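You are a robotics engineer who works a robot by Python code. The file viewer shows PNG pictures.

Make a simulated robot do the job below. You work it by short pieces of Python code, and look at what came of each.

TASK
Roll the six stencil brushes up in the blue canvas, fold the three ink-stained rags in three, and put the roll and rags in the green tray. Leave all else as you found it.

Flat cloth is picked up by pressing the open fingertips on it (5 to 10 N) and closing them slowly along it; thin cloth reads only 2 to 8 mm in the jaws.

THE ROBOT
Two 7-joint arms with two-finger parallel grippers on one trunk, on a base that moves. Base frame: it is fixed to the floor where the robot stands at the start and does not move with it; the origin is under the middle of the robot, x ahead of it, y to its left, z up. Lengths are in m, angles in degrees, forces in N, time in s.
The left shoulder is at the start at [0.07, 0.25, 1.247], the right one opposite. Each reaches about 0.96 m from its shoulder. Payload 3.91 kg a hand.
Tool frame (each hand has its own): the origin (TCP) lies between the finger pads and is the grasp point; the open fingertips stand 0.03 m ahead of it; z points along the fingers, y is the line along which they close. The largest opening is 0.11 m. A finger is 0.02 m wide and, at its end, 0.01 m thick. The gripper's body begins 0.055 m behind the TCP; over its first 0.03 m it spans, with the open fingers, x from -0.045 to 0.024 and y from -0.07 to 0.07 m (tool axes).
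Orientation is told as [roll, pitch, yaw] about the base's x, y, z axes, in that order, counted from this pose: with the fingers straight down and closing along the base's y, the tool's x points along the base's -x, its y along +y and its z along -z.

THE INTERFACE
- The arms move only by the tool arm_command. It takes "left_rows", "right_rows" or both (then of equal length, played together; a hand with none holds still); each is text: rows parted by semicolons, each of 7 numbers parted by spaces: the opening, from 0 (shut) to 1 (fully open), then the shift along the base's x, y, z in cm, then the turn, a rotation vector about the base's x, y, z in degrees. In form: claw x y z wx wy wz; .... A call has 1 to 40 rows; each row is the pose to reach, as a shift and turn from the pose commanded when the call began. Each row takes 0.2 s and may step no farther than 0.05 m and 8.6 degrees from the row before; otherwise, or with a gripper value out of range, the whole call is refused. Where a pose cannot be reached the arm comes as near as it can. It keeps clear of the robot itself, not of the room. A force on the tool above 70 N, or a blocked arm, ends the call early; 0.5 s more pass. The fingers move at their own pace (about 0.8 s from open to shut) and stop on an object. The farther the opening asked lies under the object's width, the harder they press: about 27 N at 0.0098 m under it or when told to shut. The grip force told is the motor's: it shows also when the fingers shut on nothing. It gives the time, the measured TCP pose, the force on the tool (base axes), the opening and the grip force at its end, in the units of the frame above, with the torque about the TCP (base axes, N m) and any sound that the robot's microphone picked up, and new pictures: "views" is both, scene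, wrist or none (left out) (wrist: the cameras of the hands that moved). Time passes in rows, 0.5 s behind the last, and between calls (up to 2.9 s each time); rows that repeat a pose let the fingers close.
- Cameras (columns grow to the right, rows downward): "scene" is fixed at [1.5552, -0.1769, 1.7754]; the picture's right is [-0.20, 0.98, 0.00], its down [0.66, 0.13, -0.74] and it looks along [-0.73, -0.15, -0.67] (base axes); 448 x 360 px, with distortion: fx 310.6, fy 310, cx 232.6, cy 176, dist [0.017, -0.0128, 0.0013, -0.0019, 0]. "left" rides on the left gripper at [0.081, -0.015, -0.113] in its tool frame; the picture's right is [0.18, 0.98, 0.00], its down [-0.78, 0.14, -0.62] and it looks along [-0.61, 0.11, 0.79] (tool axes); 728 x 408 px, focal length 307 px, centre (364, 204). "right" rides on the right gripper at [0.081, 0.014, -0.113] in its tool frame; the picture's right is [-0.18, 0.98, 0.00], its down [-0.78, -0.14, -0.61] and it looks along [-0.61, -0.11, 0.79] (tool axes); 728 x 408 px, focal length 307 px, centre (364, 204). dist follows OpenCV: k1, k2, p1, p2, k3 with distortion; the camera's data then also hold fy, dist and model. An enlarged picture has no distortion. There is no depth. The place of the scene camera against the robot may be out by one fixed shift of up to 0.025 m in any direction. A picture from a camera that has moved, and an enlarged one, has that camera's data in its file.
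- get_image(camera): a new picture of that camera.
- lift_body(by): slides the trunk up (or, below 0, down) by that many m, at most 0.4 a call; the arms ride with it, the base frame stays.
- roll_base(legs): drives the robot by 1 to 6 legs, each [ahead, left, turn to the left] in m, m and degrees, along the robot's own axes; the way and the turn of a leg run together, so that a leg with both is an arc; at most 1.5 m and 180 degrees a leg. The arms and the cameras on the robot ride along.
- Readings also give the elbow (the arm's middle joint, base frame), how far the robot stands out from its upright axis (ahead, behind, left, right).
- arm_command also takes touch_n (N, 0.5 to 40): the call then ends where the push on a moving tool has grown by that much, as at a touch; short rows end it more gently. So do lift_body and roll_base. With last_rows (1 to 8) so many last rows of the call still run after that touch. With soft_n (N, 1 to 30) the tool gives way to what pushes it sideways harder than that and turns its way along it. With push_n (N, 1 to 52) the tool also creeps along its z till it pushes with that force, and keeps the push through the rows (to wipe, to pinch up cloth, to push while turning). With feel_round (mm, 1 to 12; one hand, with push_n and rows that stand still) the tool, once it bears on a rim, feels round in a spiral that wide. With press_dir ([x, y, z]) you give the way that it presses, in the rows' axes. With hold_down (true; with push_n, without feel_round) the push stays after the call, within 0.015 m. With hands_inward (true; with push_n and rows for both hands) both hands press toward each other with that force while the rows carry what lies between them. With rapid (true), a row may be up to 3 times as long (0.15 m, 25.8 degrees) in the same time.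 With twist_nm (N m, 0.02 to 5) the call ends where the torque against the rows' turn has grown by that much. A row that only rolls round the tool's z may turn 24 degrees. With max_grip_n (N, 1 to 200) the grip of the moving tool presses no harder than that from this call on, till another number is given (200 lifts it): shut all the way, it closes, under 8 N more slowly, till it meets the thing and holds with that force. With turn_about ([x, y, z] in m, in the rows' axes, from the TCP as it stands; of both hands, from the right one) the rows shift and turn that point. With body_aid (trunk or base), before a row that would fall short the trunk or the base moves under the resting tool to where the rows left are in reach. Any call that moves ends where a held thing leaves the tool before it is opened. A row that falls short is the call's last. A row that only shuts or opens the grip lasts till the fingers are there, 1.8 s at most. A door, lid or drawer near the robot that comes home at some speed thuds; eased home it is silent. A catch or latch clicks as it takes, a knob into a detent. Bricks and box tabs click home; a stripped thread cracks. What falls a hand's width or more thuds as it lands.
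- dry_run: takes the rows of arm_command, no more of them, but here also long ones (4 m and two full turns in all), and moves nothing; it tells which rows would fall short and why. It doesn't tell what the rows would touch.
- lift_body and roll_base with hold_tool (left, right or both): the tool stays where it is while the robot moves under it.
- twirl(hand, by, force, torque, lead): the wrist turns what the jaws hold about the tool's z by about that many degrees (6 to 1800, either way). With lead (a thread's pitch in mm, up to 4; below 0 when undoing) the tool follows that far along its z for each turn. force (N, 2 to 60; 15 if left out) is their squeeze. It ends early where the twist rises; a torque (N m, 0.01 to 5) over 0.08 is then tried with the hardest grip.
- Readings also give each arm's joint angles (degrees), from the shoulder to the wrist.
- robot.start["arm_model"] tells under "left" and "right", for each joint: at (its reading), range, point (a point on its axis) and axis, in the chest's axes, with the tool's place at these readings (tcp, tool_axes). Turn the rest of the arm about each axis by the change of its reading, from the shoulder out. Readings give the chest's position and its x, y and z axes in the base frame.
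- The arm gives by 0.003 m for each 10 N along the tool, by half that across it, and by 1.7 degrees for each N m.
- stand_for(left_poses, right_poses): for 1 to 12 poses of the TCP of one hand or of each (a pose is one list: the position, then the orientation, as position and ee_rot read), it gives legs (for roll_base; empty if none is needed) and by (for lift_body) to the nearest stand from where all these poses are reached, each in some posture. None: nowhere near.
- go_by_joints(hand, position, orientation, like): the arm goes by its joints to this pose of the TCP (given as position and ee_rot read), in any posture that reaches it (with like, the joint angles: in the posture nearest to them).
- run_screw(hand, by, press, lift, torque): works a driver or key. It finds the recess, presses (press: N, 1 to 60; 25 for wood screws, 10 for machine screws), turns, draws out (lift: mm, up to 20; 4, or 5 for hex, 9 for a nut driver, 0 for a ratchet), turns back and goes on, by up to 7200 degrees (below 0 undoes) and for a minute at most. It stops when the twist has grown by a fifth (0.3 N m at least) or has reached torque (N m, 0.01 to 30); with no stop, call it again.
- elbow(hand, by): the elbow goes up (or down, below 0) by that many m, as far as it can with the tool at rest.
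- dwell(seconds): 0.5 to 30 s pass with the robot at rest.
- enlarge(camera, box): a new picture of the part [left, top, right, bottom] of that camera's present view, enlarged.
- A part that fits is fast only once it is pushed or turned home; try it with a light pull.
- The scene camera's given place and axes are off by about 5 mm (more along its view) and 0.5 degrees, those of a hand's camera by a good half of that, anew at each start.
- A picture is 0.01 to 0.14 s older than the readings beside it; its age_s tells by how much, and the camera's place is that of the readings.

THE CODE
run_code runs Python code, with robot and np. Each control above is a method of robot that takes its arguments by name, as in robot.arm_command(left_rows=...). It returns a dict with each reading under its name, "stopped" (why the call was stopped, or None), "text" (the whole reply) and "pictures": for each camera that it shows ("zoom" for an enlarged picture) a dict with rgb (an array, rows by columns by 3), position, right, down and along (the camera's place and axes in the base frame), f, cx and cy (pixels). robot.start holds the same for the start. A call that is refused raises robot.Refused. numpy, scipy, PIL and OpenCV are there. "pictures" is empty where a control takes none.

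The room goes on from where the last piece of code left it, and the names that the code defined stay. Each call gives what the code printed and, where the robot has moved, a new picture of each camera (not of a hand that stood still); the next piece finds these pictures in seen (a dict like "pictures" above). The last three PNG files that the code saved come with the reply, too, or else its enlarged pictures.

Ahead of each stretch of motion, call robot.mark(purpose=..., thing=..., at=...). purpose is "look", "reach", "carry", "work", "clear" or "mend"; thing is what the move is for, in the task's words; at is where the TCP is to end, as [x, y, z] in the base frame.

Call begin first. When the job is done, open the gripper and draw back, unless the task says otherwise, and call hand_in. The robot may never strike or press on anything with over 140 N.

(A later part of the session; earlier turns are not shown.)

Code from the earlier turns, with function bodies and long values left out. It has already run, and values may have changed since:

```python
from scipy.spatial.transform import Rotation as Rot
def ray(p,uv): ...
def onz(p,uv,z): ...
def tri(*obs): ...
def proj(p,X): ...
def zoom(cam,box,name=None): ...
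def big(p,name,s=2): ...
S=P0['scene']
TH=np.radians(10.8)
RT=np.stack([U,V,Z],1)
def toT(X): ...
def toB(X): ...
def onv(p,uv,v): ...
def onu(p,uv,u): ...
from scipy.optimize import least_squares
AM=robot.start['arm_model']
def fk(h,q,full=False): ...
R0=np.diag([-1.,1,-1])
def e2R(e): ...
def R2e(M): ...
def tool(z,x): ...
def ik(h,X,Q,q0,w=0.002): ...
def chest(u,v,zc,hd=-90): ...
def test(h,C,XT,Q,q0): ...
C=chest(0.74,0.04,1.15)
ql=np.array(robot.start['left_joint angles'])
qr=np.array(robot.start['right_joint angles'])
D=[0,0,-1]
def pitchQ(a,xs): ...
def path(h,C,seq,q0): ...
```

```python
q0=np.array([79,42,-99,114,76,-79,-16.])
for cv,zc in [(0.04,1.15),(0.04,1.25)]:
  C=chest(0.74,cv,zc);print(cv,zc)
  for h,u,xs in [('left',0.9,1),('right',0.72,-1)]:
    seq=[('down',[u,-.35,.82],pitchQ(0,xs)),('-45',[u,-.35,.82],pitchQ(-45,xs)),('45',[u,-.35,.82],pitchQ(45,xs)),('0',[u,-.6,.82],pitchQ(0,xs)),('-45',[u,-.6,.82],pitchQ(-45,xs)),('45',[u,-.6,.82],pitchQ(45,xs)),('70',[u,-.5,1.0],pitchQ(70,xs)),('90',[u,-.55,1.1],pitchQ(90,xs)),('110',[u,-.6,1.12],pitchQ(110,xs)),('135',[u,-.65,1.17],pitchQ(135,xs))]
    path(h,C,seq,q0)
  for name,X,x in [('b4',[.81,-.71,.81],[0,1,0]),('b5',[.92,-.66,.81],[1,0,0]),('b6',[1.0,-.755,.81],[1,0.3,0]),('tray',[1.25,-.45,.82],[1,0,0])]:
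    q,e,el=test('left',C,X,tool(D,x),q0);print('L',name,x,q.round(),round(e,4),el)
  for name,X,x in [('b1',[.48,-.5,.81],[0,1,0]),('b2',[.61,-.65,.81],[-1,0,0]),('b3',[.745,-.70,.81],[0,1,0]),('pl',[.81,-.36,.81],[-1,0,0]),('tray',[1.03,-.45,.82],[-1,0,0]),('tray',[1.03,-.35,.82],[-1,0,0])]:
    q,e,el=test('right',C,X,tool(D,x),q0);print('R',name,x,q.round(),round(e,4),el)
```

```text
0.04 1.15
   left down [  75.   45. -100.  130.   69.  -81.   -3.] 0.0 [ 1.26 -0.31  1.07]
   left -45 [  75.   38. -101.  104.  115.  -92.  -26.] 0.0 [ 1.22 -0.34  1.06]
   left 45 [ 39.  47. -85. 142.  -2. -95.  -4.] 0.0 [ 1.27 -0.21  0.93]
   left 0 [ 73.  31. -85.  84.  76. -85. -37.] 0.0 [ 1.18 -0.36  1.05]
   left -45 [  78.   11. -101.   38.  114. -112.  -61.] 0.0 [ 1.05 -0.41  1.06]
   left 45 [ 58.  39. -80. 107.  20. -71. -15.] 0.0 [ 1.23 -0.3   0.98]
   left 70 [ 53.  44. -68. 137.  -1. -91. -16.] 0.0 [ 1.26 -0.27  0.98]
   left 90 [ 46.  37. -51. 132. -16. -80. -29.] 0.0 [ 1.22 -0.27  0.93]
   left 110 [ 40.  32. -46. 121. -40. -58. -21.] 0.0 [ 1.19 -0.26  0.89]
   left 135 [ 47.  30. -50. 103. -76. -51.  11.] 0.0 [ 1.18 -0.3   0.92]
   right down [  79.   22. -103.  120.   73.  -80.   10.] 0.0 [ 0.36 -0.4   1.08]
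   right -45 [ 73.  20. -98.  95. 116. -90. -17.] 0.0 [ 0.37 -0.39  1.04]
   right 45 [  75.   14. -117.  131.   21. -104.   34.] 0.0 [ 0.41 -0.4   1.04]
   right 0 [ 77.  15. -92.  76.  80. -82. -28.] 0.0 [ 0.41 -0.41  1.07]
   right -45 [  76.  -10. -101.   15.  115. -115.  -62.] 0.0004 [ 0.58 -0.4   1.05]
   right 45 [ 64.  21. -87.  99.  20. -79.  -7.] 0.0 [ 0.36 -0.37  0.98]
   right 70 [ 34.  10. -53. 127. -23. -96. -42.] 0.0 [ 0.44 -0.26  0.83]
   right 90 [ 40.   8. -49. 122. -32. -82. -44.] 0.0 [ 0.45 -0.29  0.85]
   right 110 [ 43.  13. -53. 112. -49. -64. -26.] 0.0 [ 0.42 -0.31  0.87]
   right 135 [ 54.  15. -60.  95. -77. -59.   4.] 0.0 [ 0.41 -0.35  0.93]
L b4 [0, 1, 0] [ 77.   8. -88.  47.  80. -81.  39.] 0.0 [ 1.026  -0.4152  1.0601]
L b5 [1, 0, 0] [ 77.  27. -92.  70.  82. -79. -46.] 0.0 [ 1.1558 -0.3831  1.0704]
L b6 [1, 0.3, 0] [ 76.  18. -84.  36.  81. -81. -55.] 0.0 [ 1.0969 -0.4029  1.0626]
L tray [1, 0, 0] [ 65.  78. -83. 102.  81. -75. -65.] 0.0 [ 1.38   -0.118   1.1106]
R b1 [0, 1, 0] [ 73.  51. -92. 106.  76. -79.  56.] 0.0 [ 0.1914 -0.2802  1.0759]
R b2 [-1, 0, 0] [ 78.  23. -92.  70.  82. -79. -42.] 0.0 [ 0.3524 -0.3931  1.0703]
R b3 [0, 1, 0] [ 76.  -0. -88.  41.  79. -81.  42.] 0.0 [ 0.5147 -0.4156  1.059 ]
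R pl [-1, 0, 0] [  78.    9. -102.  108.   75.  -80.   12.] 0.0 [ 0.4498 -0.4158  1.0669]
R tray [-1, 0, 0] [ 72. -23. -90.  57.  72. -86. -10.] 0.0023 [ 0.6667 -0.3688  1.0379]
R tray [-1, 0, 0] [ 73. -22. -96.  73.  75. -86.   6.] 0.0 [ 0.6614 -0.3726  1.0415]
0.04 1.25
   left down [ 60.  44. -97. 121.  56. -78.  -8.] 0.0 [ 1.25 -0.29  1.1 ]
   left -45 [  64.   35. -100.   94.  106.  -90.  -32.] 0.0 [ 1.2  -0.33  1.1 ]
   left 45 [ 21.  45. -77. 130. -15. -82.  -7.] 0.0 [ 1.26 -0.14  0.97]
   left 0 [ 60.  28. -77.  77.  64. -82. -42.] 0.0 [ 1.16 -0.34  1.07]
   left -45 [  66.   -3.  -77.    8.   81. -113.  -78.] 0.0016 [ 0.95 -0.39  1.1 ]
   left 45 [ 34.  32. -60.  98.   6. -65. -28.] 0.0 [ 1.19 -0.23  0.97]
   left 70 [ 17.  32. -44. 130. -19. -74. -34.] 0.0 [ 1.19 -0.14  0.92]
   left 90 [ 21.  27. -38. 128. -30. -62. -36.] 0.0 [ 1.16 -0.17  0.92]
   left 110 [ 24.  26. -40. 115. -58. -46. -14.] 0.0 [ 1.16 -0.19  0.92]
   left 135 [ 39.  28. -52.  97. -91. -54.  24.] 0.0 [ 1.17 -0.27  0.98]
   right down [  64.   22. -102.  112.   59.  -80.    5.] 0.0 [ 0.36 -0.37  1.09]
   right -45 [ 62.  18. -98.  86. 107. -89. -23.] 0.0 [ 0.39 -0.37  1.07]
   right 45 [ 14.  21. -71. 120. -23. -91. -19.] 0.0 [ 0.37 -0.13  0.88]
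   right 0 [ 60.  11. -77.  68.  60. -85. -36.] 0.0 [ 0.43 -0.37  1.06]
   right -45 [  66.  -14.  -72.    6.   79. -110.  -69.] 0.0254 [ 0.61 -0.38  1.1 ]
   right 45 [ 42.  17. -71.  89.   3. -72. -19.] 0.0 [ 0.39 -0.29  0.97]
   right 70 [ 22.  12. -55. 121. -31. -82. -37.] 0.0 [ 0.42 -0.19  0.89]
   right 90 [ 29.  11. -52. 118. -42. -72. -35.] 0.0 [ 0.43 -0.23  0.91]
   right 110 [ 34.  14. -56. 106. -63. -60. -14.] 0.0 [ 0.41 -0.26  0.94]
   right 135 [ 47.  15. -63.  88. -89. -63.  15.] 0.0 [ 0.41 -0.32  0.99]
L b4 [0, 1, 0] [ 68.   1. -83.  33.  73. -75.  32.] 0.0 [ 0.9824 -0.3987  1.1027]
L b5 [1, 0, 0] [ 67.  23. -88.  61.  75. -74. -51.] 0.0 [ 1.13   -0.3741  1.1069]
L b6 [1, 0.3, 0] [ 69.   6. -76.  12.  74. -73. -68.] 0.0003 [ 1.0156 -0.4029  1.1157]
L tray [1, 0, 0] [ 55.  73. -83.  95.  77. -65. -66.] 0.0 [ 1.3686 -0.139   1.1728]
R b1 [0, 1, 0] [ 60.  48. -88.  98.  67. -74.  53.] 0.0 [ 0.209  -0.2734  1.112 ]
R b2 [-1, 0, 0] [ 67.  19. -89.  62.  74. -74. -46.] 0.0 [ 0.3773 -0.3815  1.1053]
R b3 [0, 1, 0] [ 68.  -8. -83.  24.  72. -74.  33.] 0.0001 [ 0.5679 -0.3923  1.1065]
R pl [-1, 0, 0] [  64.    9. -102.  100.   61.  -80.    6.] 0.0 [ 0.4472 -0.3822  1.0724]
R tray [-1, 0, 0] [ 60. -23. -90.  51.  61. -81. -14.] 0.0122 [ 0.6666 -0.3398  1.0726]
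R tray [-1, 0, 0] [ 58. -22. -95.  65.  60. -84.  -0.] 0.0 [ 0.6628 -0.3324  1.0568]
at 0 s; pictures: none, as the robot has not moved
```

```python
def leg_to(cur,u,v,hdT):
    x,y,h=cur;tgt=toB([u,v,0])[:2];th=np.radians(hdT+np.degrees(TH)-h)
    c,s=np.cos(np.radians(h)),np.sin(np.radians(h))
    d=np.array([[c,s],[-s,c]])@(tgt-[x,y])
    Vm=np.eye(2) if abs(th)<1e-6 else np.array([[np.sin(th),-(1-np.cos(th))],[1-np.cos(th),np.sin(th)]])/th
    a=np.linalg.solve(Vm,d);return [float(a[0]),float(a[1]),float(np.degrees(th))]
leg=leg_to(robot.start['robot x, y, heading'],0.74,0.04,-90);print(leg)
for s in np.linspace(0.1,1,10):
    th=np.radians(leg[2])*s;Vm=np.array([[np.sin(th),-(1-np.cos(th))],[1-np.cos(th),np.sin(th)]])/th
    p=np.r_[Vm@np.array(leg[:2])*s,0];Rz=Rot.from_euler('z',th).as_matrix()
    print(toT(p)[:2],toT(p+Rz@[.4,-.42,0])[:2],toT(p+Rz@[.07,-.63,0])[:2],toT(p+Rz@[.5,-.056,0])[:2],toT(p+Rz@[.35,.33,0])[:2])
C=chest(0.74,0.04,1.15)
for h,qs,X,x in [('left',ql,[0.92,-0.42,1.05],[0.3,1,0]),('right',qr,[0.50,-0.42,1.02],[0,1,0])]:
    q,e,el=test(h,C,X,tool(D,x),q0);print(h,q.round(),e)
    for s in np.linspace(0,1,11):
        x_,r_,P=fk(h,qs+(q-qs)*s,True);print('   ',toT(C[1]@x_+C[0]).round(2),toT(C[1]@P[5]+C[0]).round(2),toT(C[1]@P[3]+C[0]).round(2))
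print(robot.stand_for(left_poses=[list(toB([1.0,-.755,.81]))+list(R2e(tool(D,[1,.3,0])))],right_poses=[list(toB([.48,-.5,.81]))+list(R2e(tool(D,[0,1,0])))])['text'])
```

```text
[0.4785625936673994, 0.6457475238570588, -79.10000000000002]
[0.0627 0.0502] [ 0.3068 -0.4759] [-0.0731 -0.5689] [ 0.5183 -0.1632] [0.5    0.2505]
[0.1317 0.0913] [ 0.3011 -0.4634] [-0.088  -0.5033] [ 0.5536 -0.1828] [0.5924 0.2295]
[0.2057 0.1226] [ 0.2971 -0.4502] [-0.0938 -0.4361] [ 0.5858 -0.207 ] [0.6811 0.196 ]
[0.2832 0.1433] [ 0.295  -0.4366] [-0.0902 -0.3689] [ 0.6144 -0.2354] [0.7642 0.1507]
[0.3629 0.1532] [ 0.2948 -0.4228] [-0.0775 -0.3027] [ 0.6389 -0.2675] [0.8404 0.0943]
[0.4432 0.152 ] [ 0.2965 -0.4091] [-0.0557 -0.239 ] [ 0.6587 -0.3027] [0.908  0.0279]
[0.5226 0.1398] [ 0.3    -0.3958] [-0.0254 -0.1788] [ 0.6734 -0.3402] [ 0.9659 -0.0471]
[0.5996 0.1167] [ 0.3054 -0.3831] [ 0.0129 -0.1234] [ 0.6828 -0.3794] [ 1.0129 -0.1293]
[0.6726 0.0833] [ 0.3124 -0.3713] [ 0.0585 -0.0738] [ 0.6868 -0.4196] [ 1.0481 -0.2173]
[0.7403 0.0402] [ 0.321  -0.3605] [ 0.1105 -0.0309] [ 0.6852 -0.4599] [ 1.0709 -0.3092]
left [110.  47. -98. 122. 105. -88.  57.] 7.4032994591300625e-06
    [ 0.69 -0.45  1.3 ] [ 0.69 -0.45  1.49] [ 1.03 -0.31  1.43]
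    [ 0.64 -0.43  1.3 ] [ 0.72 -0.46  1.47] [ 1.05 -0.32  1.42]
    [ 0.61 -0.42  1.32] [ 0.74 -0.47  1.45] [ 1.08 -0.33  1.4 ]
    [ 0.59 -0.43  1.36] [ 0.77 -0.47  1.42] [ 1.11 -0.33  1.38]
    [ 0.6  -0.47  1.38] [ 0.79 -0.48  1.39] [ 1.13 -0.34  1.36]
    [ 0.63 -0.52  1.37] [ 0.81 -0.47  1.37] [ 1.16 -0.34  1.34]
    [ 0.68 -0.57  1.33] [ 0.84 -0.47  1.34] [ 1.18 -0.33  1.32]
    [ 0.73 -0.59  1.25] [ 0.86 -0.46  1.31] [ 1.21 -0.33  1.3 ]
    [ 0.79 -0.57  1.17] [ 0.88 -0.45  1.29] [ 1.23 -0.32  1.28]
    [ 0.86 -0.51  1.09] [ 0.9  -0.44  1.26] [ 1.25 -0.31  1.26]
    [ 0.92 -0.42  1.05] [ 0.92 -0.42  1.24] [ 1.27 -0.3   1.24]
right [105.  57. -98. 124. 100. -89.  67.] 8.925727898535294e-06
    [ 0.32 -0.35  1.3 ] [ 0.32 -0.35  1.49] [ 0.18 -0.03  1.4 ]
    [ 0.35 -0.37  1.29] [ 0.26 -0.33  1.45] [0.15 0.   1.35]
    [ 0.36 -0.39  1.31] [ 0.22 -0.32  1.4 ] [0.12 0.02 1.3 ]
    [ 0.36 -0.43  1.34] [ 0.2  -0.33  1.35] [0.11 0.02 1.25]
    [ 0.33 -0.47  1.35] [ 0.2  -0.34  1.3 ] [ 0.1 -0.   1.2]
    [ 0.32 -0.52  1.32] [ 0.22 -0.37  1.26] [ 0.09 -0.04  1.16]
    [ 0.34 -0.57  1.26] [ 0.27 -0.39  1.24] [ 0.1  -0.08  1.14]
    [ 0.39 -0.59  1.18] [ 0.32 -0.41  1.22] [ 0.1  -0.13  1.13]
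    [ 0.46 -0.56  1.1 ] [ 0.39 -0.43  1.21] [ 0.12 -0.18  1.14]
    [ 0.5  -0.5   1.05] [ 0.45 -0.43  1.21] [ 0.14 -0.22  1.17]
    [ 0.5  -0.42  1.02] [ 0.5  -0.42  1.21] [ 0.17 -0.25  1.21]
legs: [[0.75, 0.15, 0.0], [0.0, 0.0, -90.0]]
by: -0.2
at 0 s; pictures: scene
```

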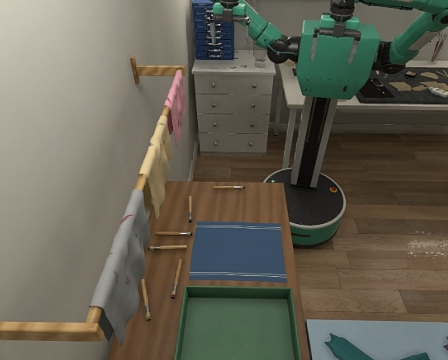

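```python
last=dict(robot.start)
def upd(r):
    global last
    last={**last,**r};return r
def brief(r,hs=('left','right')):
    print('t',r.get('time'),'stopped:',r.get('stopped'), [l for l in r['text'].split('\n') if 'sound' in l.lower() or 'short' in l.lower() or 'heard' in l.lower()])
    for h in hs:
        if h+'_position' in r:
            print(' ',h,toT(r[h+'_position']),'rot',r[h+'_ee_rot'],'F',toT(r[h+'_force']).round(1),'open',r[h+'_opening'],'grip',r[h+'_gripper_force'],'q',np.round(r[h+'_joint angles']))
C=chest(0.74,0.04,1.15);Cs=(np.array(robot.start['chest position']),np.eye(3))
for h,X,x in [('right',[0.50,-0.40,1.02],[0,1,0]),('left',[0.90,-0.42,1.05],[0,1,0])]:
    Q=tool(D,x);q,e,el=test(h,C,X,Q,q0)
    Xs=Cs[0]+C[1].T@(toB(X)-C[0]);Qs=C[1].T@Q
    robot.mark(purpose='reach',thing='stencil brushes',at=[float(a) for a in Xs])
    r=upd(robot.go_by_joints(hand=h,position=[float(a) for a in Xs],orientation=[float(a) for a in R2e(Qs)],like=[85,40,-98,122,80,-82,60]))
    brief(r,[h]);print(r[h+'_elbow'])
print(r['text'])
```

```text
t 6.0 stopped: None []
  right [ 0.3904 -0.3212  1.117 ] rot [0.3, 0.0, -0.1] F [-0.2 -0.2  0.4] open 0.1098 grip 0.1 q [ 96.  58. -86. 128.  98. -95.  70.]
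[0.2939, -0.5811, 1.273]
t 11.4 stopped: None []
  left [0.4851 0.0681 1.1466] rot [0.1, 0.0, -0.1] F [ 0.2  0.3 -0.2] open 0.1098 grip 0.1 q [ 98.  44. -84. 122. 101. -97.  79.]
[0.3681, 0.514, 1.2911]
time: 11.4
left_position: [0.4637, 0.1578, 1.1466]
left_ee_rot: [0.1, 0.0, -0.1]
left_force: [0.1, 0.3, -0.2]
left_torque: [-0.05, 0.01, 0.01]
left_opening: 0.1098
left_gripper_force: 0.1
left_joint angles: [97.9, 44.1, -83.9, 121.8, 100.8, -96.8, 78.6]
left_elbow: [0.3681, 0.514, 1.2911]
right_position: [0.4435, -0.2416, 1.1168]
right_ee_rot: [0.2, 0.0, 0.0]
right_force: [-0.2, -0.4, 0.0]
right_torque: [0.05, -0.04, 0.0]
right_opening: 0.1098
right_gripper_force: 0.0
right_joint angles: [96.0, 58.6, -86.1, 128.1, 97.9, -94.9, 70.0]
right_elbow: [0.2939, -0.5811, 1.273]
trunk travel left (down, up): [-0.682, 0.258]
robot x, y, heading: [-0.0006, 0.001, -0.1]
stands out: [0.51, 0.29, 0.58, 0.65]
chest position: [0.0044, -0.0005, 1.2475]
chest axes: [[1.0, 0.0001, -0.0035], [-0.0001, 1.0, 0.0004], [0.0035, -0.0004, 1.0]]
at 11 s; pictures: scene, right, left
```

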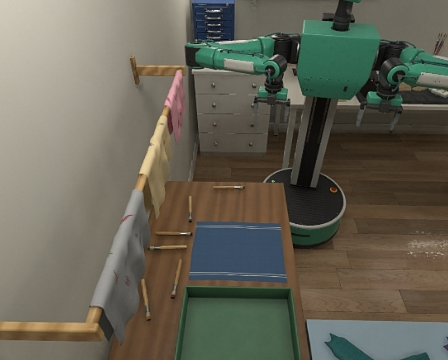

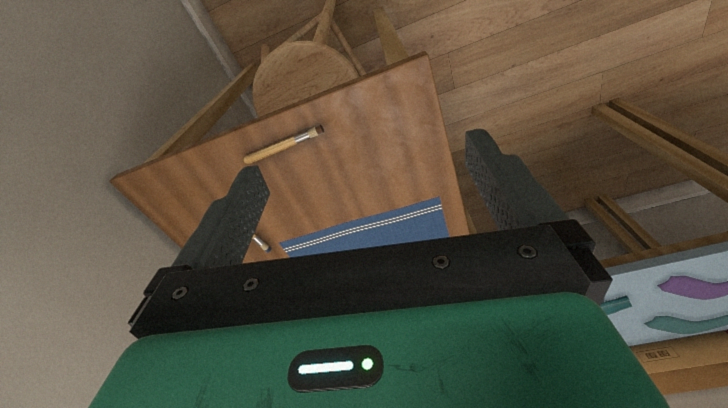

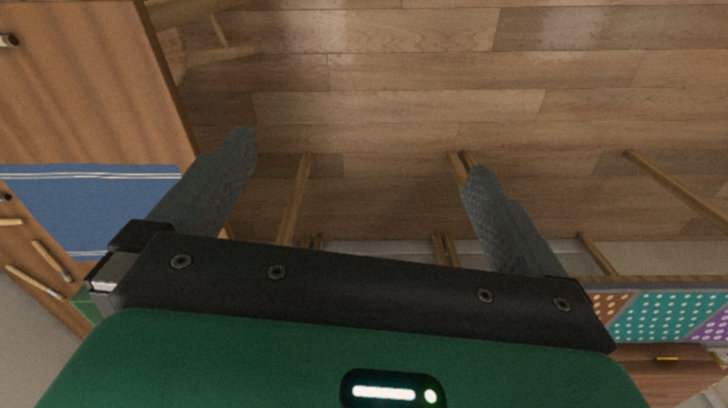

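```python
P1=dict(seen)
print(toT(onz(P1['left'],(255,50),0)),toT(onz(P1['left'],(306,153),0)),toT(onz(P1['left'],(186,65),0.45)))
print([toT(onz(P1['right'],p,0.45)).round(2) for p in [(305,42),(255,85),(355,70)]],toT(onz(P1['right'],(384,0),0)))
a=zoom('left',[120,0,330,120],'a.png')
b=zoom('right',[220,0,440,125],'b.png')
```

```text
[ 0.6528 -0.3397  0.    ] [ 1.0873 -0.2044  0.    ] [ 0.5955 -0.372   0.45  ]
[array([ 0.4 , -0.46,  0.45]), array([ 0.44, -0.62,  0.45]), array([ 0.5 , -0.38,  0.45])] [ 0.4291 -0.2574  0.    ]
at 11 s; pictures: a.png, b.png
```

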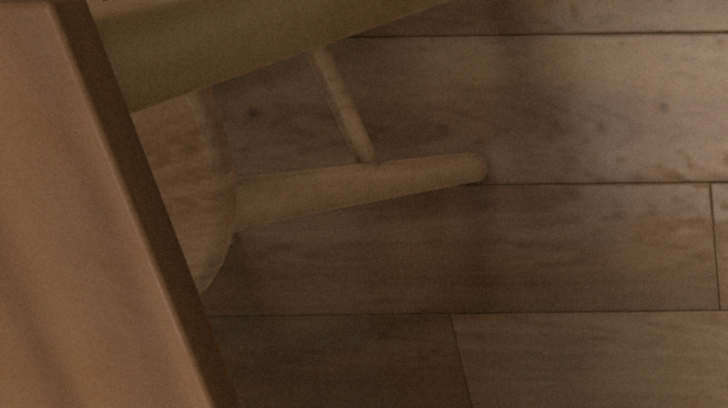

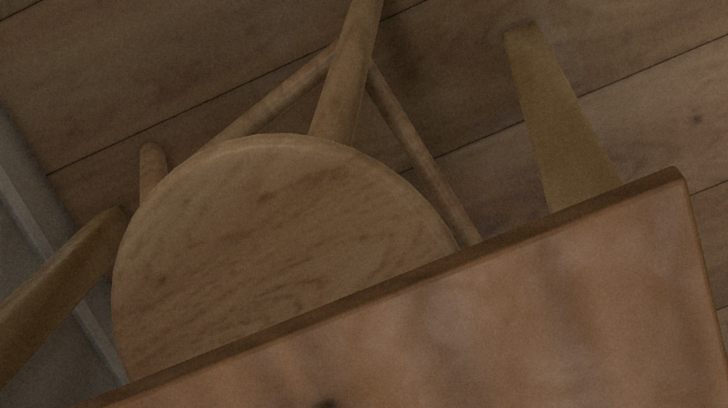

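```python
robot.mark(purpose='reach',thing='stencil brushes',at=[float(a) for a in toB([0.5,-0.4,1.02])])
r=upd(robot.roll_base(legs=[leg]));brief(r);print(r['robot x, y, heading'],toT(r['robot x, y, heading'][:2]+[0]))
if r['stopped'] is None and np.linalg.norm(toT(r['robot x, y, heading'][:2]+[0])[:2]-[.74,.04])<0.08:
    P2={h:robot.get_image(camera=h)['pictures'][h] for h in ('left','right')}
    r=upd(robot.lift_body(by=-0.097));brief(r)
print(r['text'])
```

```text
t 15.8 stopped: None ['cut short: leg 1']
  left [ 0.8954 -0.4004  1.1478] rot [0.1, 0.0, -78.3] F [-0.  -0.1 -0.1] open 0.1098 grip 0.1 q [ 98.  44. -84. 122. 101. -97.  79.]
  right [ 0.4958 -0.3874  1.1174] rot [0.3, -0.1, -78.2] F [-0.3 -0.   0.2] open 0.1098 grip 0.1 q [ 96.  59. -86. 128.  98. -95.  70.]
[0.7085, 0.1945, -77.9] [0.7324 0.0583 0.    ]
t 17.5 stopped: None []
  left [ 0.8962 -0.4014  1.0507] rot [0.1, 0.0, -78.2] F [-0.2  0.4 -0.4] open 0.1098 grip 0.1 q [ 99.  44. -84. 122. 101. -97.  78.]
  right [ 0.4966 -0.3879  1.021 ] rot [0.2, -0.1, -78.2] F [-0.4  0.2 -0.1] open 0.1098 grip 0.1 q [ 97.  59. -86. 128.  98. -95.  70.]
time: 17.5
left_position: [0.9555, -0.2264, 1.0507]
left_ee_rot: [0.1, 0.0, -78.2]
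left_force: [-0.3, 0.3, -0.4]
left_torque: [-0.06, -0.03, 0.01]
left_opening: 0.1098
left_gripper_force: 0.1
left_joint angles: [98.6, 44.0, -84.2, 121.6, 101.3, -96.8, 78.5]
left_elbow: [1.2841, -0.059, 1.1949]
right_position: [0.5605, -0.288, 1.021]
right_ee_rot: [0.2, -0.1, -78.2]
right_force: [-0.4, 0.1, -0.1]
right_torque: [-0.02, -0.06, 0.0]
right_opening: 0.1098
right_gripper_force: 0.1
right_joint angles: [96.8, 58.6, -86.3, 128.0, 98.5, -95.0, 70.0]
right_elbow: [0.198, -0.2121, 1.1758]
trunk travel left (down, up): [-0.586, 0.354]
robot x, y, heading: [0.7085, 0.1945, -77.9]
stands out: [0.51, 0.29, 0.58, 0.65]
chest position: [0.7062, 0.1915, 1.1477]
chest axes: [[0.2052, -0.9787, -0.0033], [0.9787, 0.2052, 0.0003], [0.0004, -0.0033, 1.0]]
at 17 s; pictures: scene, right, left
```

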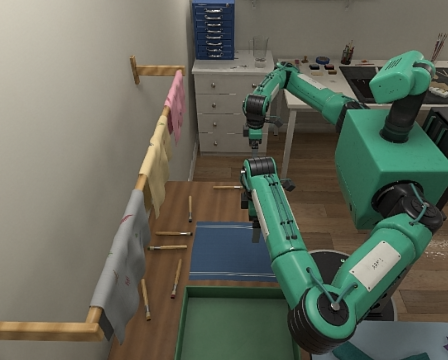

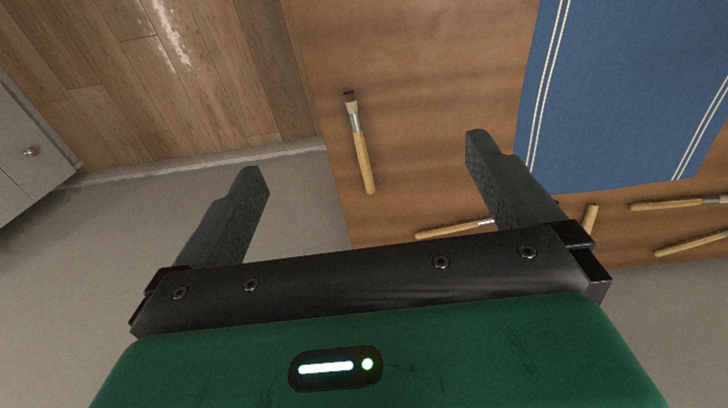

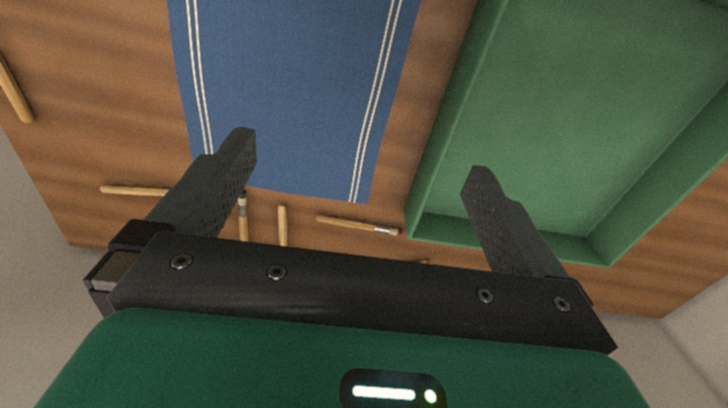

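```python
P3=dict(seen)
big(P3['left'],'a.png');big(P3['right'],'b.png');big(P2['left'],'c.png')
```

```text
at 17 s; pictures: a.png, b.png, c.png
```

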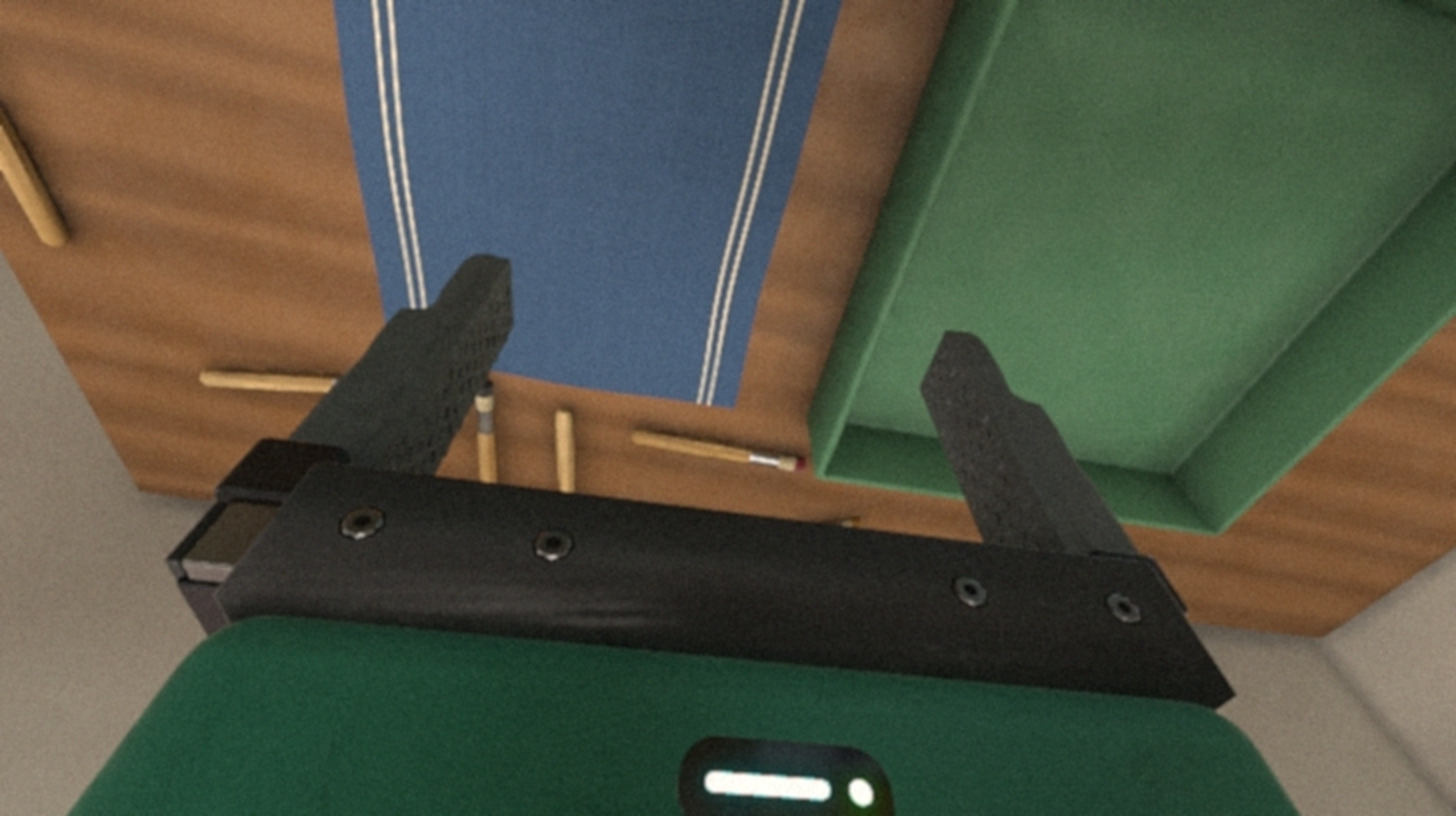

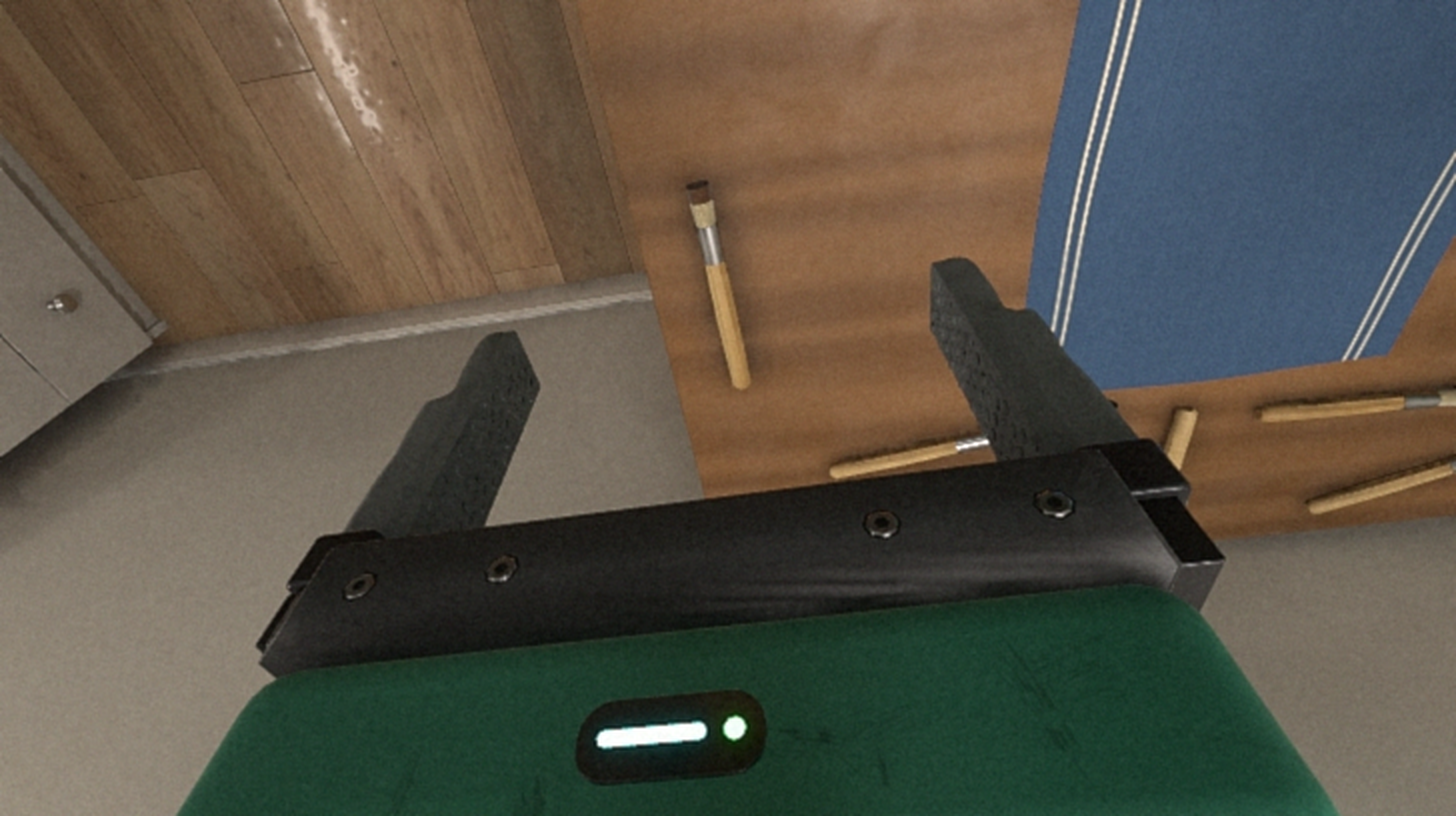

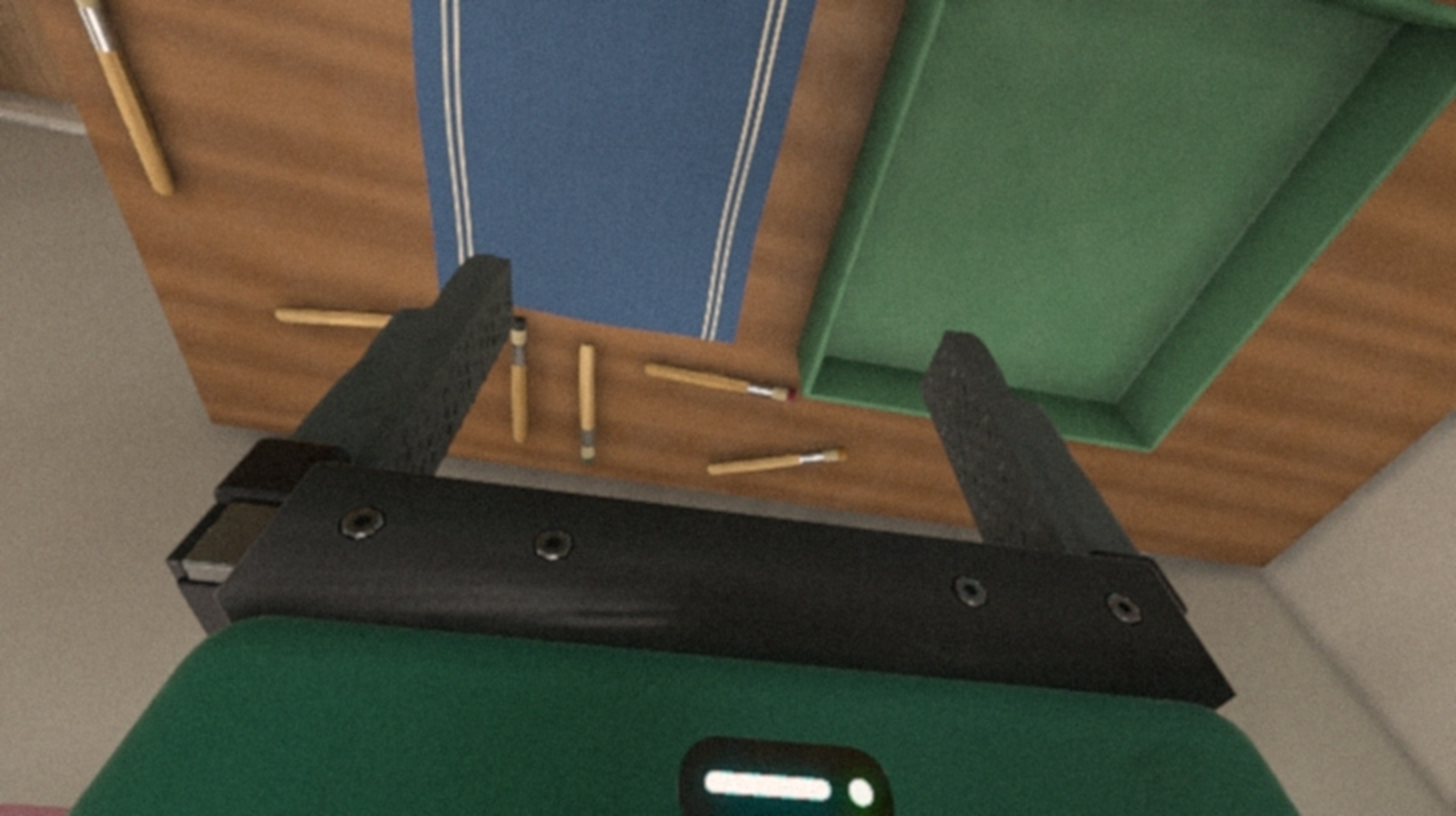

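```python
h2=lambda x,y:(x/2,y/2)
L3,R3,L2=P3['left'],P3['right'],P2['left']
def T3(*o):
    X,e=tri(*o);return toT(X),e
print('cD',*T3((L3,h2(735,407)),(R3,h2(1388,354)),(L2,h2(735,341))))
print('b1h',*T3((L3,h2(58,243)),(R3,h2(742,387)),(L2,h2(166,192))))
print('b2h',*T3((L3,h2(201,378)),(R3,h2(831,472)),(L2,h2(276,315))))
print('b4h',*T3((L3,h2(564,411)),(R3,h2(1187,410)),(L2,h2(587,346))))
print('b5h',*T3((L3,h2(634,437)),(R3,h2(1258,414)),(L2,h2(646,369))))
print('b6h',*T3((R3,h2(1310,508)),(L2,h2(709,469))))
print('tray',*T3((L3,h2(815,477)),(L2,h2(803,397))),*T3((L3,h2(1222,532)),(L2,h2(1153,450))))
zb=0.789
print('b1',toT(onz(R3,h2(697,184),zb)),toT(onz(R3,h2(742,387),zb)))
for n,a,b in [('b3',(519,319),(519,441)),('b4',(587,346),(587,462)),('b5',(646,369),(795,395)),('b6',(709,469),(846,453))]:
    print(n,toT(onz(L2,h2(*a),zb)),toT(onz(L2,h2(*b),zb)))
print('b2',toT(onz(R3,h2(831,472),zb)),toT(onz(R3,h2(985,442),zb)))
print('table',[toT(onz(L2,h2(*p),0.782)) for p in [(212,422),(1265,566),(85,130)]])
for z in (0.83,0.84,0.85): print([toT(onz(L2,h2(*p),z)) for p in [(803,397),(1153,450)]],[toT(onz(S,np.array(p)/3,z)) for p in [(556,857),(875,863)]])
z=zoom('right',[300,80,420,200],'a.png')
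```

```text
cD [ 0.9484 -0.6266  0.7586] [0.0021, 0.0004, 0.0019]
b1h [ 0.4795 -0.5665  0.7749] [0.0013, 0.0007, 0.0006]
b2h [ 0.5376 -0.6653  0.7751] [0.002, 0.0029, 0.0009]
b4h [ 0.8108 -0.6509  0.7678] [0.0018, 0.0018, 0.0002]
b5h [ 0.8691 -0.6683  0.7655] [0.0031, 0.0031, 0.0006]
b6h [ 0.9527 -0.7879  0.7648] [0.0011, 0.0011]
tray [ 1.0047 -0.617   0.843 ] [0.0002, 0.0002] [ 1.3346 -0.6127  0.8447] [0.0006, 0.0006]
b1 [ 0.4767 -0.4138  0.789 ] [ 0.4806 -0.5554  0.789 ]
b3 [ 0.7541 -0.6201  0.789 ] [ 0.7524 -0.7647  0.789 ]
b4 [ 0.8139 -0.6368  0.789 ] [ 0.8218 -0.7809  0.789 ]
b5 [ 0.8691 -0.6516  0.789 ] [ 1.0129 -0.6544  0.789 ]
b6 [ 0.9489 -0.7665  0.789 ] [ 1.0843 -0.717   0.789 ]
b2 [ 0.5367 -0.6476  0.789 ] [ 0.652  -0.6357  0.789 ]
table [array([ 0.4485, -0.8041,  0.782 ]), array([ 1.6596, -0.8053,  0.782 ]), array([ 0.4442, -0.5247,  0.782 ])]
[array([ 1.0088, -0.6261,  0.83  ]), array([ 1.3503, -0.6236,  0.83  ])] [array([ 0.9796, -0.6247,  0.83  ]), array([ 0.9832, -0.2788,  0.83  ])]
[array([ 1.0058, -0.619 ,  0.84  ]), array([ 1.3394, -0.6165,  0.84  ])] [array([ 0.9851, -0.623 ,  0.84  ]), array([ 0.9886, -0.2808,  0.84  ])]
[array([ 1.0028, -0.6119,  0.85  ]), array([ 1.3285, -0.6095,  0.85  ])] [array([ 0.9905, -0.6213,  0.85  ]), array([ 0.994 , -0.2828,  0.85  ])]
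at 17 s; pictures: a.png
```

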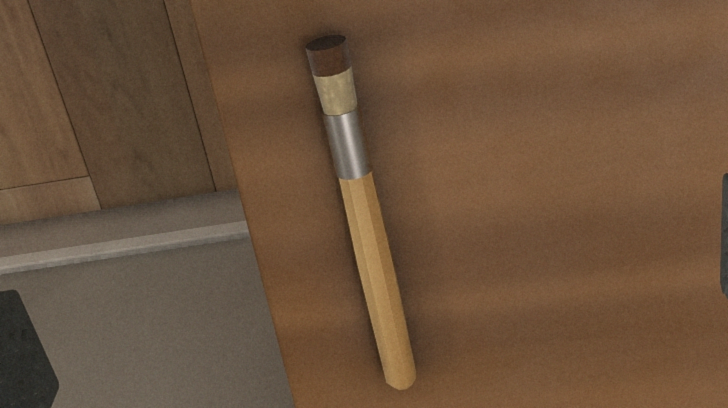

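```python
from scipy.spatial.transform import Slerp
OP={'left':0.11,'right':0.11}
def pose(h): return toT(last[h+'_position']),e2R(last[h+'_ee_rot'])
def W(X=None,Q=None,o=None,v=0.2,t=0.0): return dict(X=X,Q=Q,o=o,v=v,t=t)
def traj(h,wps,smooth=0.3,wmax=39.,start=None):
    X,Q=pose(h) if start is None else start;o=OP[h];ts=[0];Xs=[X];Qs=[Q];os_=[o]
    for w in wps:
        X2=X if w['X'] is None else np.array(w['X'],float);Q2=Q if w['Q'] is None else w['Q'];o2=o if w['o'] is None else w['o']
        ang=np.degrees(Rot.from_matrix(Q2@Q.T).magnitude())
        dt=max(np.linalg.norm(X2-X)/w['v'],ang/wmax,w['t'],0.01)
        ts.append(ts[-1]+dt);Xs.append(X2);Qs.append(Q2);os_.append(o2);X,Q,o=X2,Q2,o2
    ts=np.array(ts);Xs=np.array(Xs);sl=Slerp(ts,Rot.from_matrix(Qs))
    n=int(np.ceil((ts[-1]+smooth)/0.2-1e-6));out=[]
    for k in range(1,n+1):
        t=k*(ts[-1]+smooth)/n;tt=np.clip(np.linspace(t-smooth,t,9),0,ts[-1])
        out.append((np.array([np.interp(tt,ts,Xs[:,i]).mean() for i in range(3)]),sl(tt).mean().as_matrix(),float(np.interp(tt,ts,os_).mean())))
    return out
def rows(h,tr,start=None):
    X0,Q0=pose(h) if start is None else start
    return '; '.join(' '.join('%.4f'%a for a in [min(1,max(0,o/0.11)),*(100*(RT@(X-X0))),*np.degrees(Rot.from_matrix(Q@Q0.T).as_rotvec())]) for X,Q,o in tr)
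def build(left=None,right=None,**kw):
    tr={h:(traj(h,w,**kw) if isinstance(w[0],dict) else list(w)) for h,w in (('left',left),('right',right)) if w}
    n=max(len(t) for t in tr.values())
    for h in tr: tr[h]=tr[h]+[tr[h][-1]]*(n-len(tr[h]))
    return tr
def dry(left=None,right=None,**kw):
    tr=build(left,right,**kw);r=robot.dry_run(**{h+'_rows':rows(h,t) for h,t in tr.items()});print(len(list(tr.values())[0]),'rows:',r['text']);return r
def go(left=None,right=None,smooth=0.3,wmax=39.,show=True,**kw):
    tr=build(left,right,smooth=smooth,wmax=wmax)
    assert len(list(tr.values())[0])<=40,len(list(tr.values())[0])
    r=upd(robot.arm_command(**{h+'_rows':rows(h,t) for h,t in tr.items()},**kw))
    for h in tr: OP[h]=tr[h][-1][2]
    if show:
        brief(r,list(tr))
        for h in tr:
            e=np.linalg.norm(pose(h)[0]-tr[h][-1][0])
            if e>0.004: print('   ',h,'off by',round(e,4))
    return r
def mark(p,thing,X): robot.mark(purpose=p,thing=thing,at=[float(a) for a in toB(X)])
QV=tool(D,[0,1,0]);QL=tool(D,[1,0,0]);QR=tool(D,[-1,0,0])
Rw=[W([0.479,-0.492,0.88],tool(D,[-0.027,1,0]),0.04)]
Lw=[W([0.94,-0.665,0.90],QL,0.04)]
dry(Lw,Rw)
```

```text
14 rows: every row is in reach
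at 17 s; pictures: scene
```

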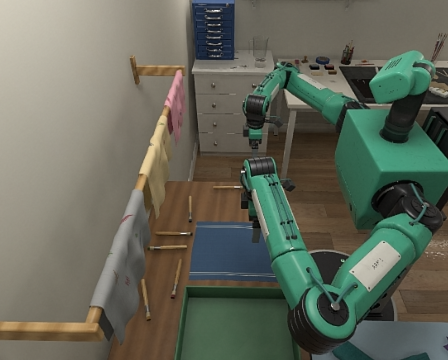

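```python
t1=robot.dry_run(right_rows='1 0 -55 0 0 0 0')['text'];t2=robot.dry_run(right_rows='1 55 0 0 0 0 0')['text']
print(t1);print(t2)
```

```text
right hand would fall short: row 1 (row 1: the arm is stretched; short by 0.149 m and 0.0 degrees; no clear posture reaches the last pose from here; it does with the base 0.3 m ahead and 0.0 to the left; with body_aid the robot looks for a place from which the rows are in reach)
right hand would fall short: row 1 (row 1: the arm would meet the other arm; short by 0.22 m and 0.0 degrees; no clear posture reaches the last pose from here; it does with the base 0.0 m ahead and 0.1 to the left; it does with the tool turned by [6.0, -29.0, 0.0] degrees about the base axes; with body_aid the robot looks for a place from which the rows are in reach)
at 17 s; pictures: scene
```

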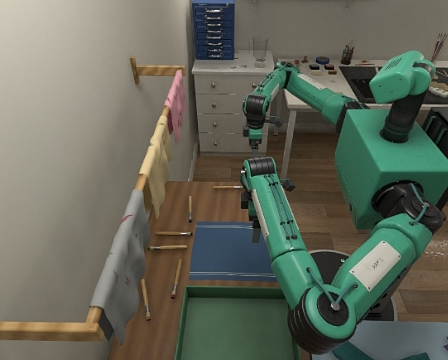

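```python
mark('reach','stencil brushes',[0.479,-0.492,0.85])
Rw=[W([0.479,-0.492,0.85],tool(D,[-0.027,1,0]),0.04)]
Lw=[W([0.925,-0.55,0.885],tool(D,[1,.6,0]),0.06),W([0.938,-0.665,0.855],QL,0.04)]
r=go(Lw,Rw)
```

```text
t 20.7 stopped: None []
  left [ 0.9381 -0.6647  0.8542] rot [-0.3, 0.0, -169.2] F [ 0.1  0.4 -0.3] open 0.0414 grip 0.0 q [ 83.  27. -93.  67.  86. -82. -51.]
  right [ 0.4786 -0.4918  0.8489] rot [0.2, -0.1, -77.7] F [-0.2  0.4  0.4] open 0.0399 grip 0.0 q [ 81.  53. -95. 108.  81. -80.  56.]
at 21 s; pictures: scene, right, left
```

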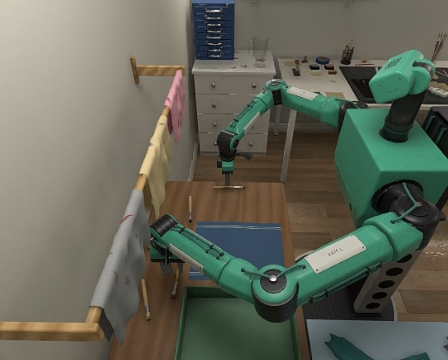

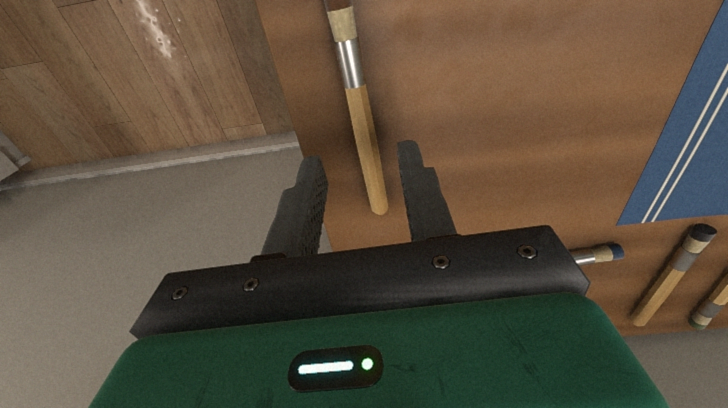

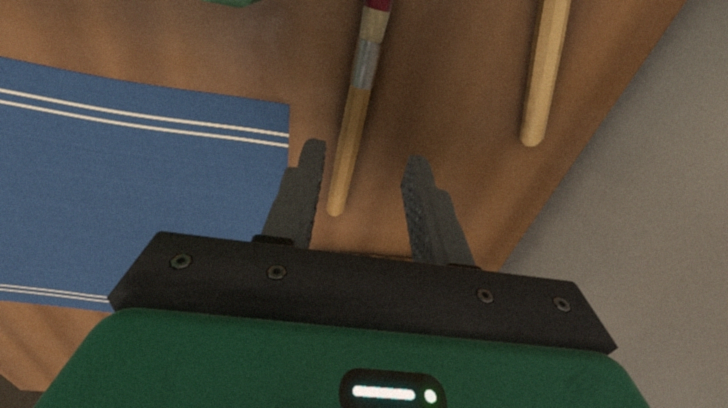

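```python
P4=dict(seen);L4,R4=P4['left'],P4['right']
print('b1h',*T3((R4,(380,212)),(R3,h2(742,385))))
print('b1 ferrule',*T3((R4,(356,87)),(R3,h2(715,265))))
print('b5h',*T3((L4,(334,214)),(L3,h2(634,437))))
print('cD',*T3((L4,(289,104)),(L3,h2(735,407))),*T3((L4,(289,104)),(R3,h2(1388,354))))
print('b6h',*T3((L4,(532,144)),(L2,h2(709,469))))
for zb in (0.775,0.782):
    print(zb,'b1',toT(onz(R4,(380,212),zb)),toT(onz(R4,(341,10),zb)),'b5',toT(onz(L4,(334,214),zb)),toT(onz(L4,(376,10),zb)))
    print('  b2t',toT(onz(R4,(622,251),zb)),'b3',toT(onz(R4,(704,231),zb)),toT(onz(R4,(637,322),zb)),'cA',toT(onz(R4,(618,224),zb-.006)),'b6',toT(onz(L4,(532,144),zb)),toT(onz(L4,(558,0),zb)))
```

```text
b1h [ 0.481  -0.5579  0.7828] [0.0006, 0.0006]
b1 ferrule [ 0.4795 -0.4595  0.7965] [0.0007, 0.0007]
b5h [ 0.8694 -0.6534  0.7882] [0.0011, 0.0011]
cD [ 0.9445 -0.6154  0.7779] [0.0012, 0.0012] [ 0.938  -0.6161  0.7679] [0.0024, 0.0024]
b6h [ 0.9491 -0.7721  0.7853] [0.0016, 0.0016]
0.775 b1 [ 0.4812 -0.564   0.775 ] [ 0.4776 -0.4266  0.775 ] b5 [ 0.8571 -0.6543  0.775 ] [ 1.0017 -0.6596  0.775 ]
  b2t [ 0.6867 -0.6419  0.775 ] b3 [ 0.7461 -0.627   0.775 ] [ 0.7445 -0.7666  0.775 ] cA [ 0.6778 -0.6136  0.769 ] b6 [ 0.9441 -0.7809  0.775 ] [ 1.0229 -0.7522  0.775 ]
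0.782 b1 [ 0.4816 -0.5582  0.782 ] [ 0.4781 -0.426   0.782 ] b5 [ 0.863  -0.6541  0.782 ] [ 1.0023 -0.6592  0.782 ]
  b2t [ 0.6794 -0.6332  0.782 ] b3 [ 0.7366 -0.6189  0.782 ] [ 0.735  -0.7532  0.782 ] cA [ 0.671  -0.6062  0.776 ] b6 [ 0.9468 -0.7761  0.782 ] [ 1.0228 -0.7485  0.782 ]
at 21 s; pictures: none, as the robot has not moved
```

```python
mark('reach','stencil brushes',[0.4795,-0.489,0.808])
Rw=[W([0.4795,-0.489,0.825],None,0.036,t=0.8),W([0.4795,-0.489,0.797],None,None,v=0.018)]
Lw=[W([0.938,-0.657,0.825],tool(D,[1,-0.035,0]),0.036,t=0.8),W([0.938,-0.657,0.797],None,None,v=0.018)]
r=go(Lw,Rw,touch_n=3)
print(r['text'])
```

```text
t 23.9 stopped: stopped in row 12 (left hand): the force on the tool changed by as much as was asked; the commanded pose now lies on the row's line, as far along as the tool got []
  left [ 0.9376 -0.6565  0.8066] rot [-0.1, 0.2, -171.3] F [0.4 0.3 0.4] open 0.0353 grip 0.2 q [ 79.  27. -93.  67.  84. -78. -53.]
  right [ 0.4793 -0.4892  0.8059] rot [0.2, 0.1, -77.7] F [-0.4  0.2  0. ] open 0.0369 grip 0.1 q [ 77.  52. -97. 106.  77. -76.  56.]
    left off by 0.0096
    right off by 0.0089
time: 23.9
left_position: [1.044, -0.4692, 0.8066]
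left_ee_rot: [-0.1, 0.2, -171.3]
left_force: [0.3, 0.4, 0.4]
left_torque: [-0.03, 0.01, 0.0]
left_opening: 0.0353
left_gripper_force: 0.2
left_joint angles: [78.6, 27.0, -93.3, 66.6, 83.7, -78.2, -52.6]
left_elbow: [1.199, -0.1379, 1.0781]
right_position: [0.5625, -0.3907, 0.8059]
right_ee_rot: [0.2, 0.1, -77.7]
right_force: [-0.4, 0.1, 0.0]
right_torque: [-0.02, -0.05, 0.0]
right_opening: 0.0369
right_gripper_force: 0.1
right_joint angles: [77.1, 51.5, -96.6, 106.4, 77.2, -76.2, 56.4]
right_elbow: [0.234, -0.2381, 1.09]
left joints allow a turn about the tool's z of: [110.0, -220.0]
right joints allow a turn about the tool's z of: [120.0, -230.0]
trunk travel left (down, up): [-0.586, 0.354]
robot x, y, heading: [0.7085, 0.1945, -77.9]
stands out: [0.78, 0.29, 0.49, 0.63]
chest position: [0.7061, 0.1904, 1.151]
chest axes: [[0.2053, -0.9787, -0.0043], [0.9787, 0.2053, 0.0005], [0.0004, -0.0043, 1.0]]
stopped in row 12 (left hand): the force on the tool changed by as much as was asked; the commanded pose now lies on the row's line, as far along as the tool got
at 24 s; pictures: scene, right, left
```

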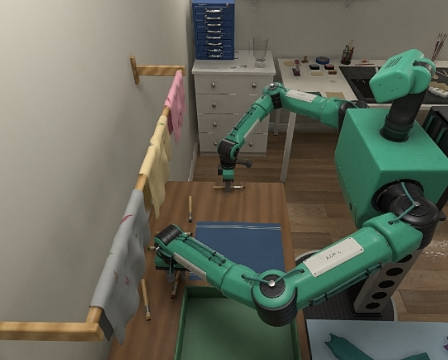

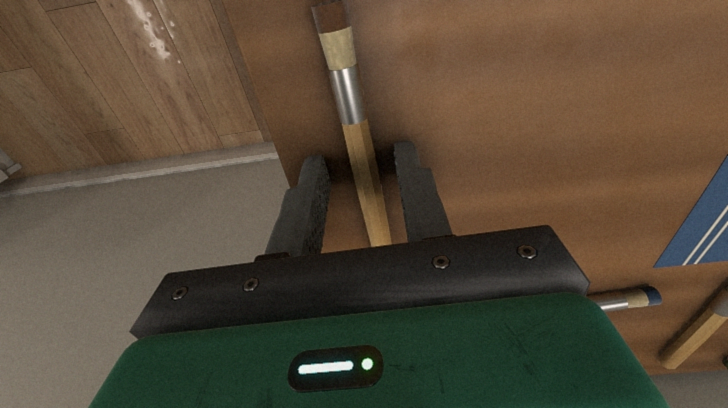

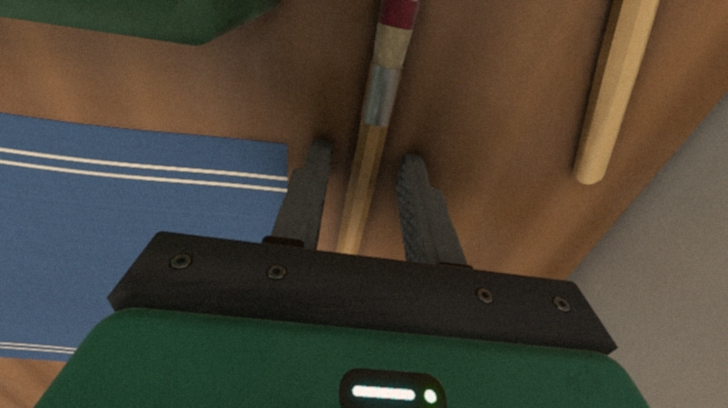

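```python
ZT=0.7765;ZG=ZT+0.031;UC=0.813
def grip(hs,o=0.0,n=1,dz=0.0,**kw):
    w={h:[(pose(h)[0]+[0,0,dz],pose(h)[1],o)]*n for h in hs}
    return go(**w,**kw)
r=grip(['left','right'],0.0,n=1,dz=0.001,max_grip_n=20)
if min(r['left_opening'],r['right_opening'])>0.006:
    mark('carry','stencil brushes',[UC,-0.383,0.81])
    Rw=[W([0.4795,-0.489,0.85],v=0.12),W([UC-0.02,-0.39,0.85],QR),W([UC,-0.383,0.825],v=0.1),W([UC,-0.383,0.8105],v=0.04)]
    Lw=[W([0.93,-0.657,0.85],v=0.1)]
    r=go(Lw,Rw)
```

```text
t 25.2 stopped: None []
  left [ 0.9381 -0.6572  0.8077] rot [0.5, 0.0, -171.3] F [-0.2  0.1 -0.4] open 0.0133 grip 16.9 q [ 79.  27. -93.  67.  83. -78. -52.]
  right [ 0.479  -0.4888  0.8072] rot [0.0, 0.2, -77.7] F [-0.3  0.3  0.4] open 0.0133 grip 17.2 q [ 77.  51. -96. 106.  77. -76.  56.]
t 30.1 stopped: None []
  left [ 0.9303 -0.657   0.8503] rot [0.3, -0.1, -171.3] F [ 0.1 -0.2 -0.5] open 0.0133 grip 17.2 q [ 81.  28. -92.  69.  84. -82. -51.]
  right [ 0.8131 -0.3841  0.8104] rot [0.1, -0.2, 10.7] F [-0.2  0.4  0.3] open 0.0133 grip 17.6 q [  79.    9. -101.  102.   76.  -80.    7.]
at 30 s; pictures: scene, right, left
```

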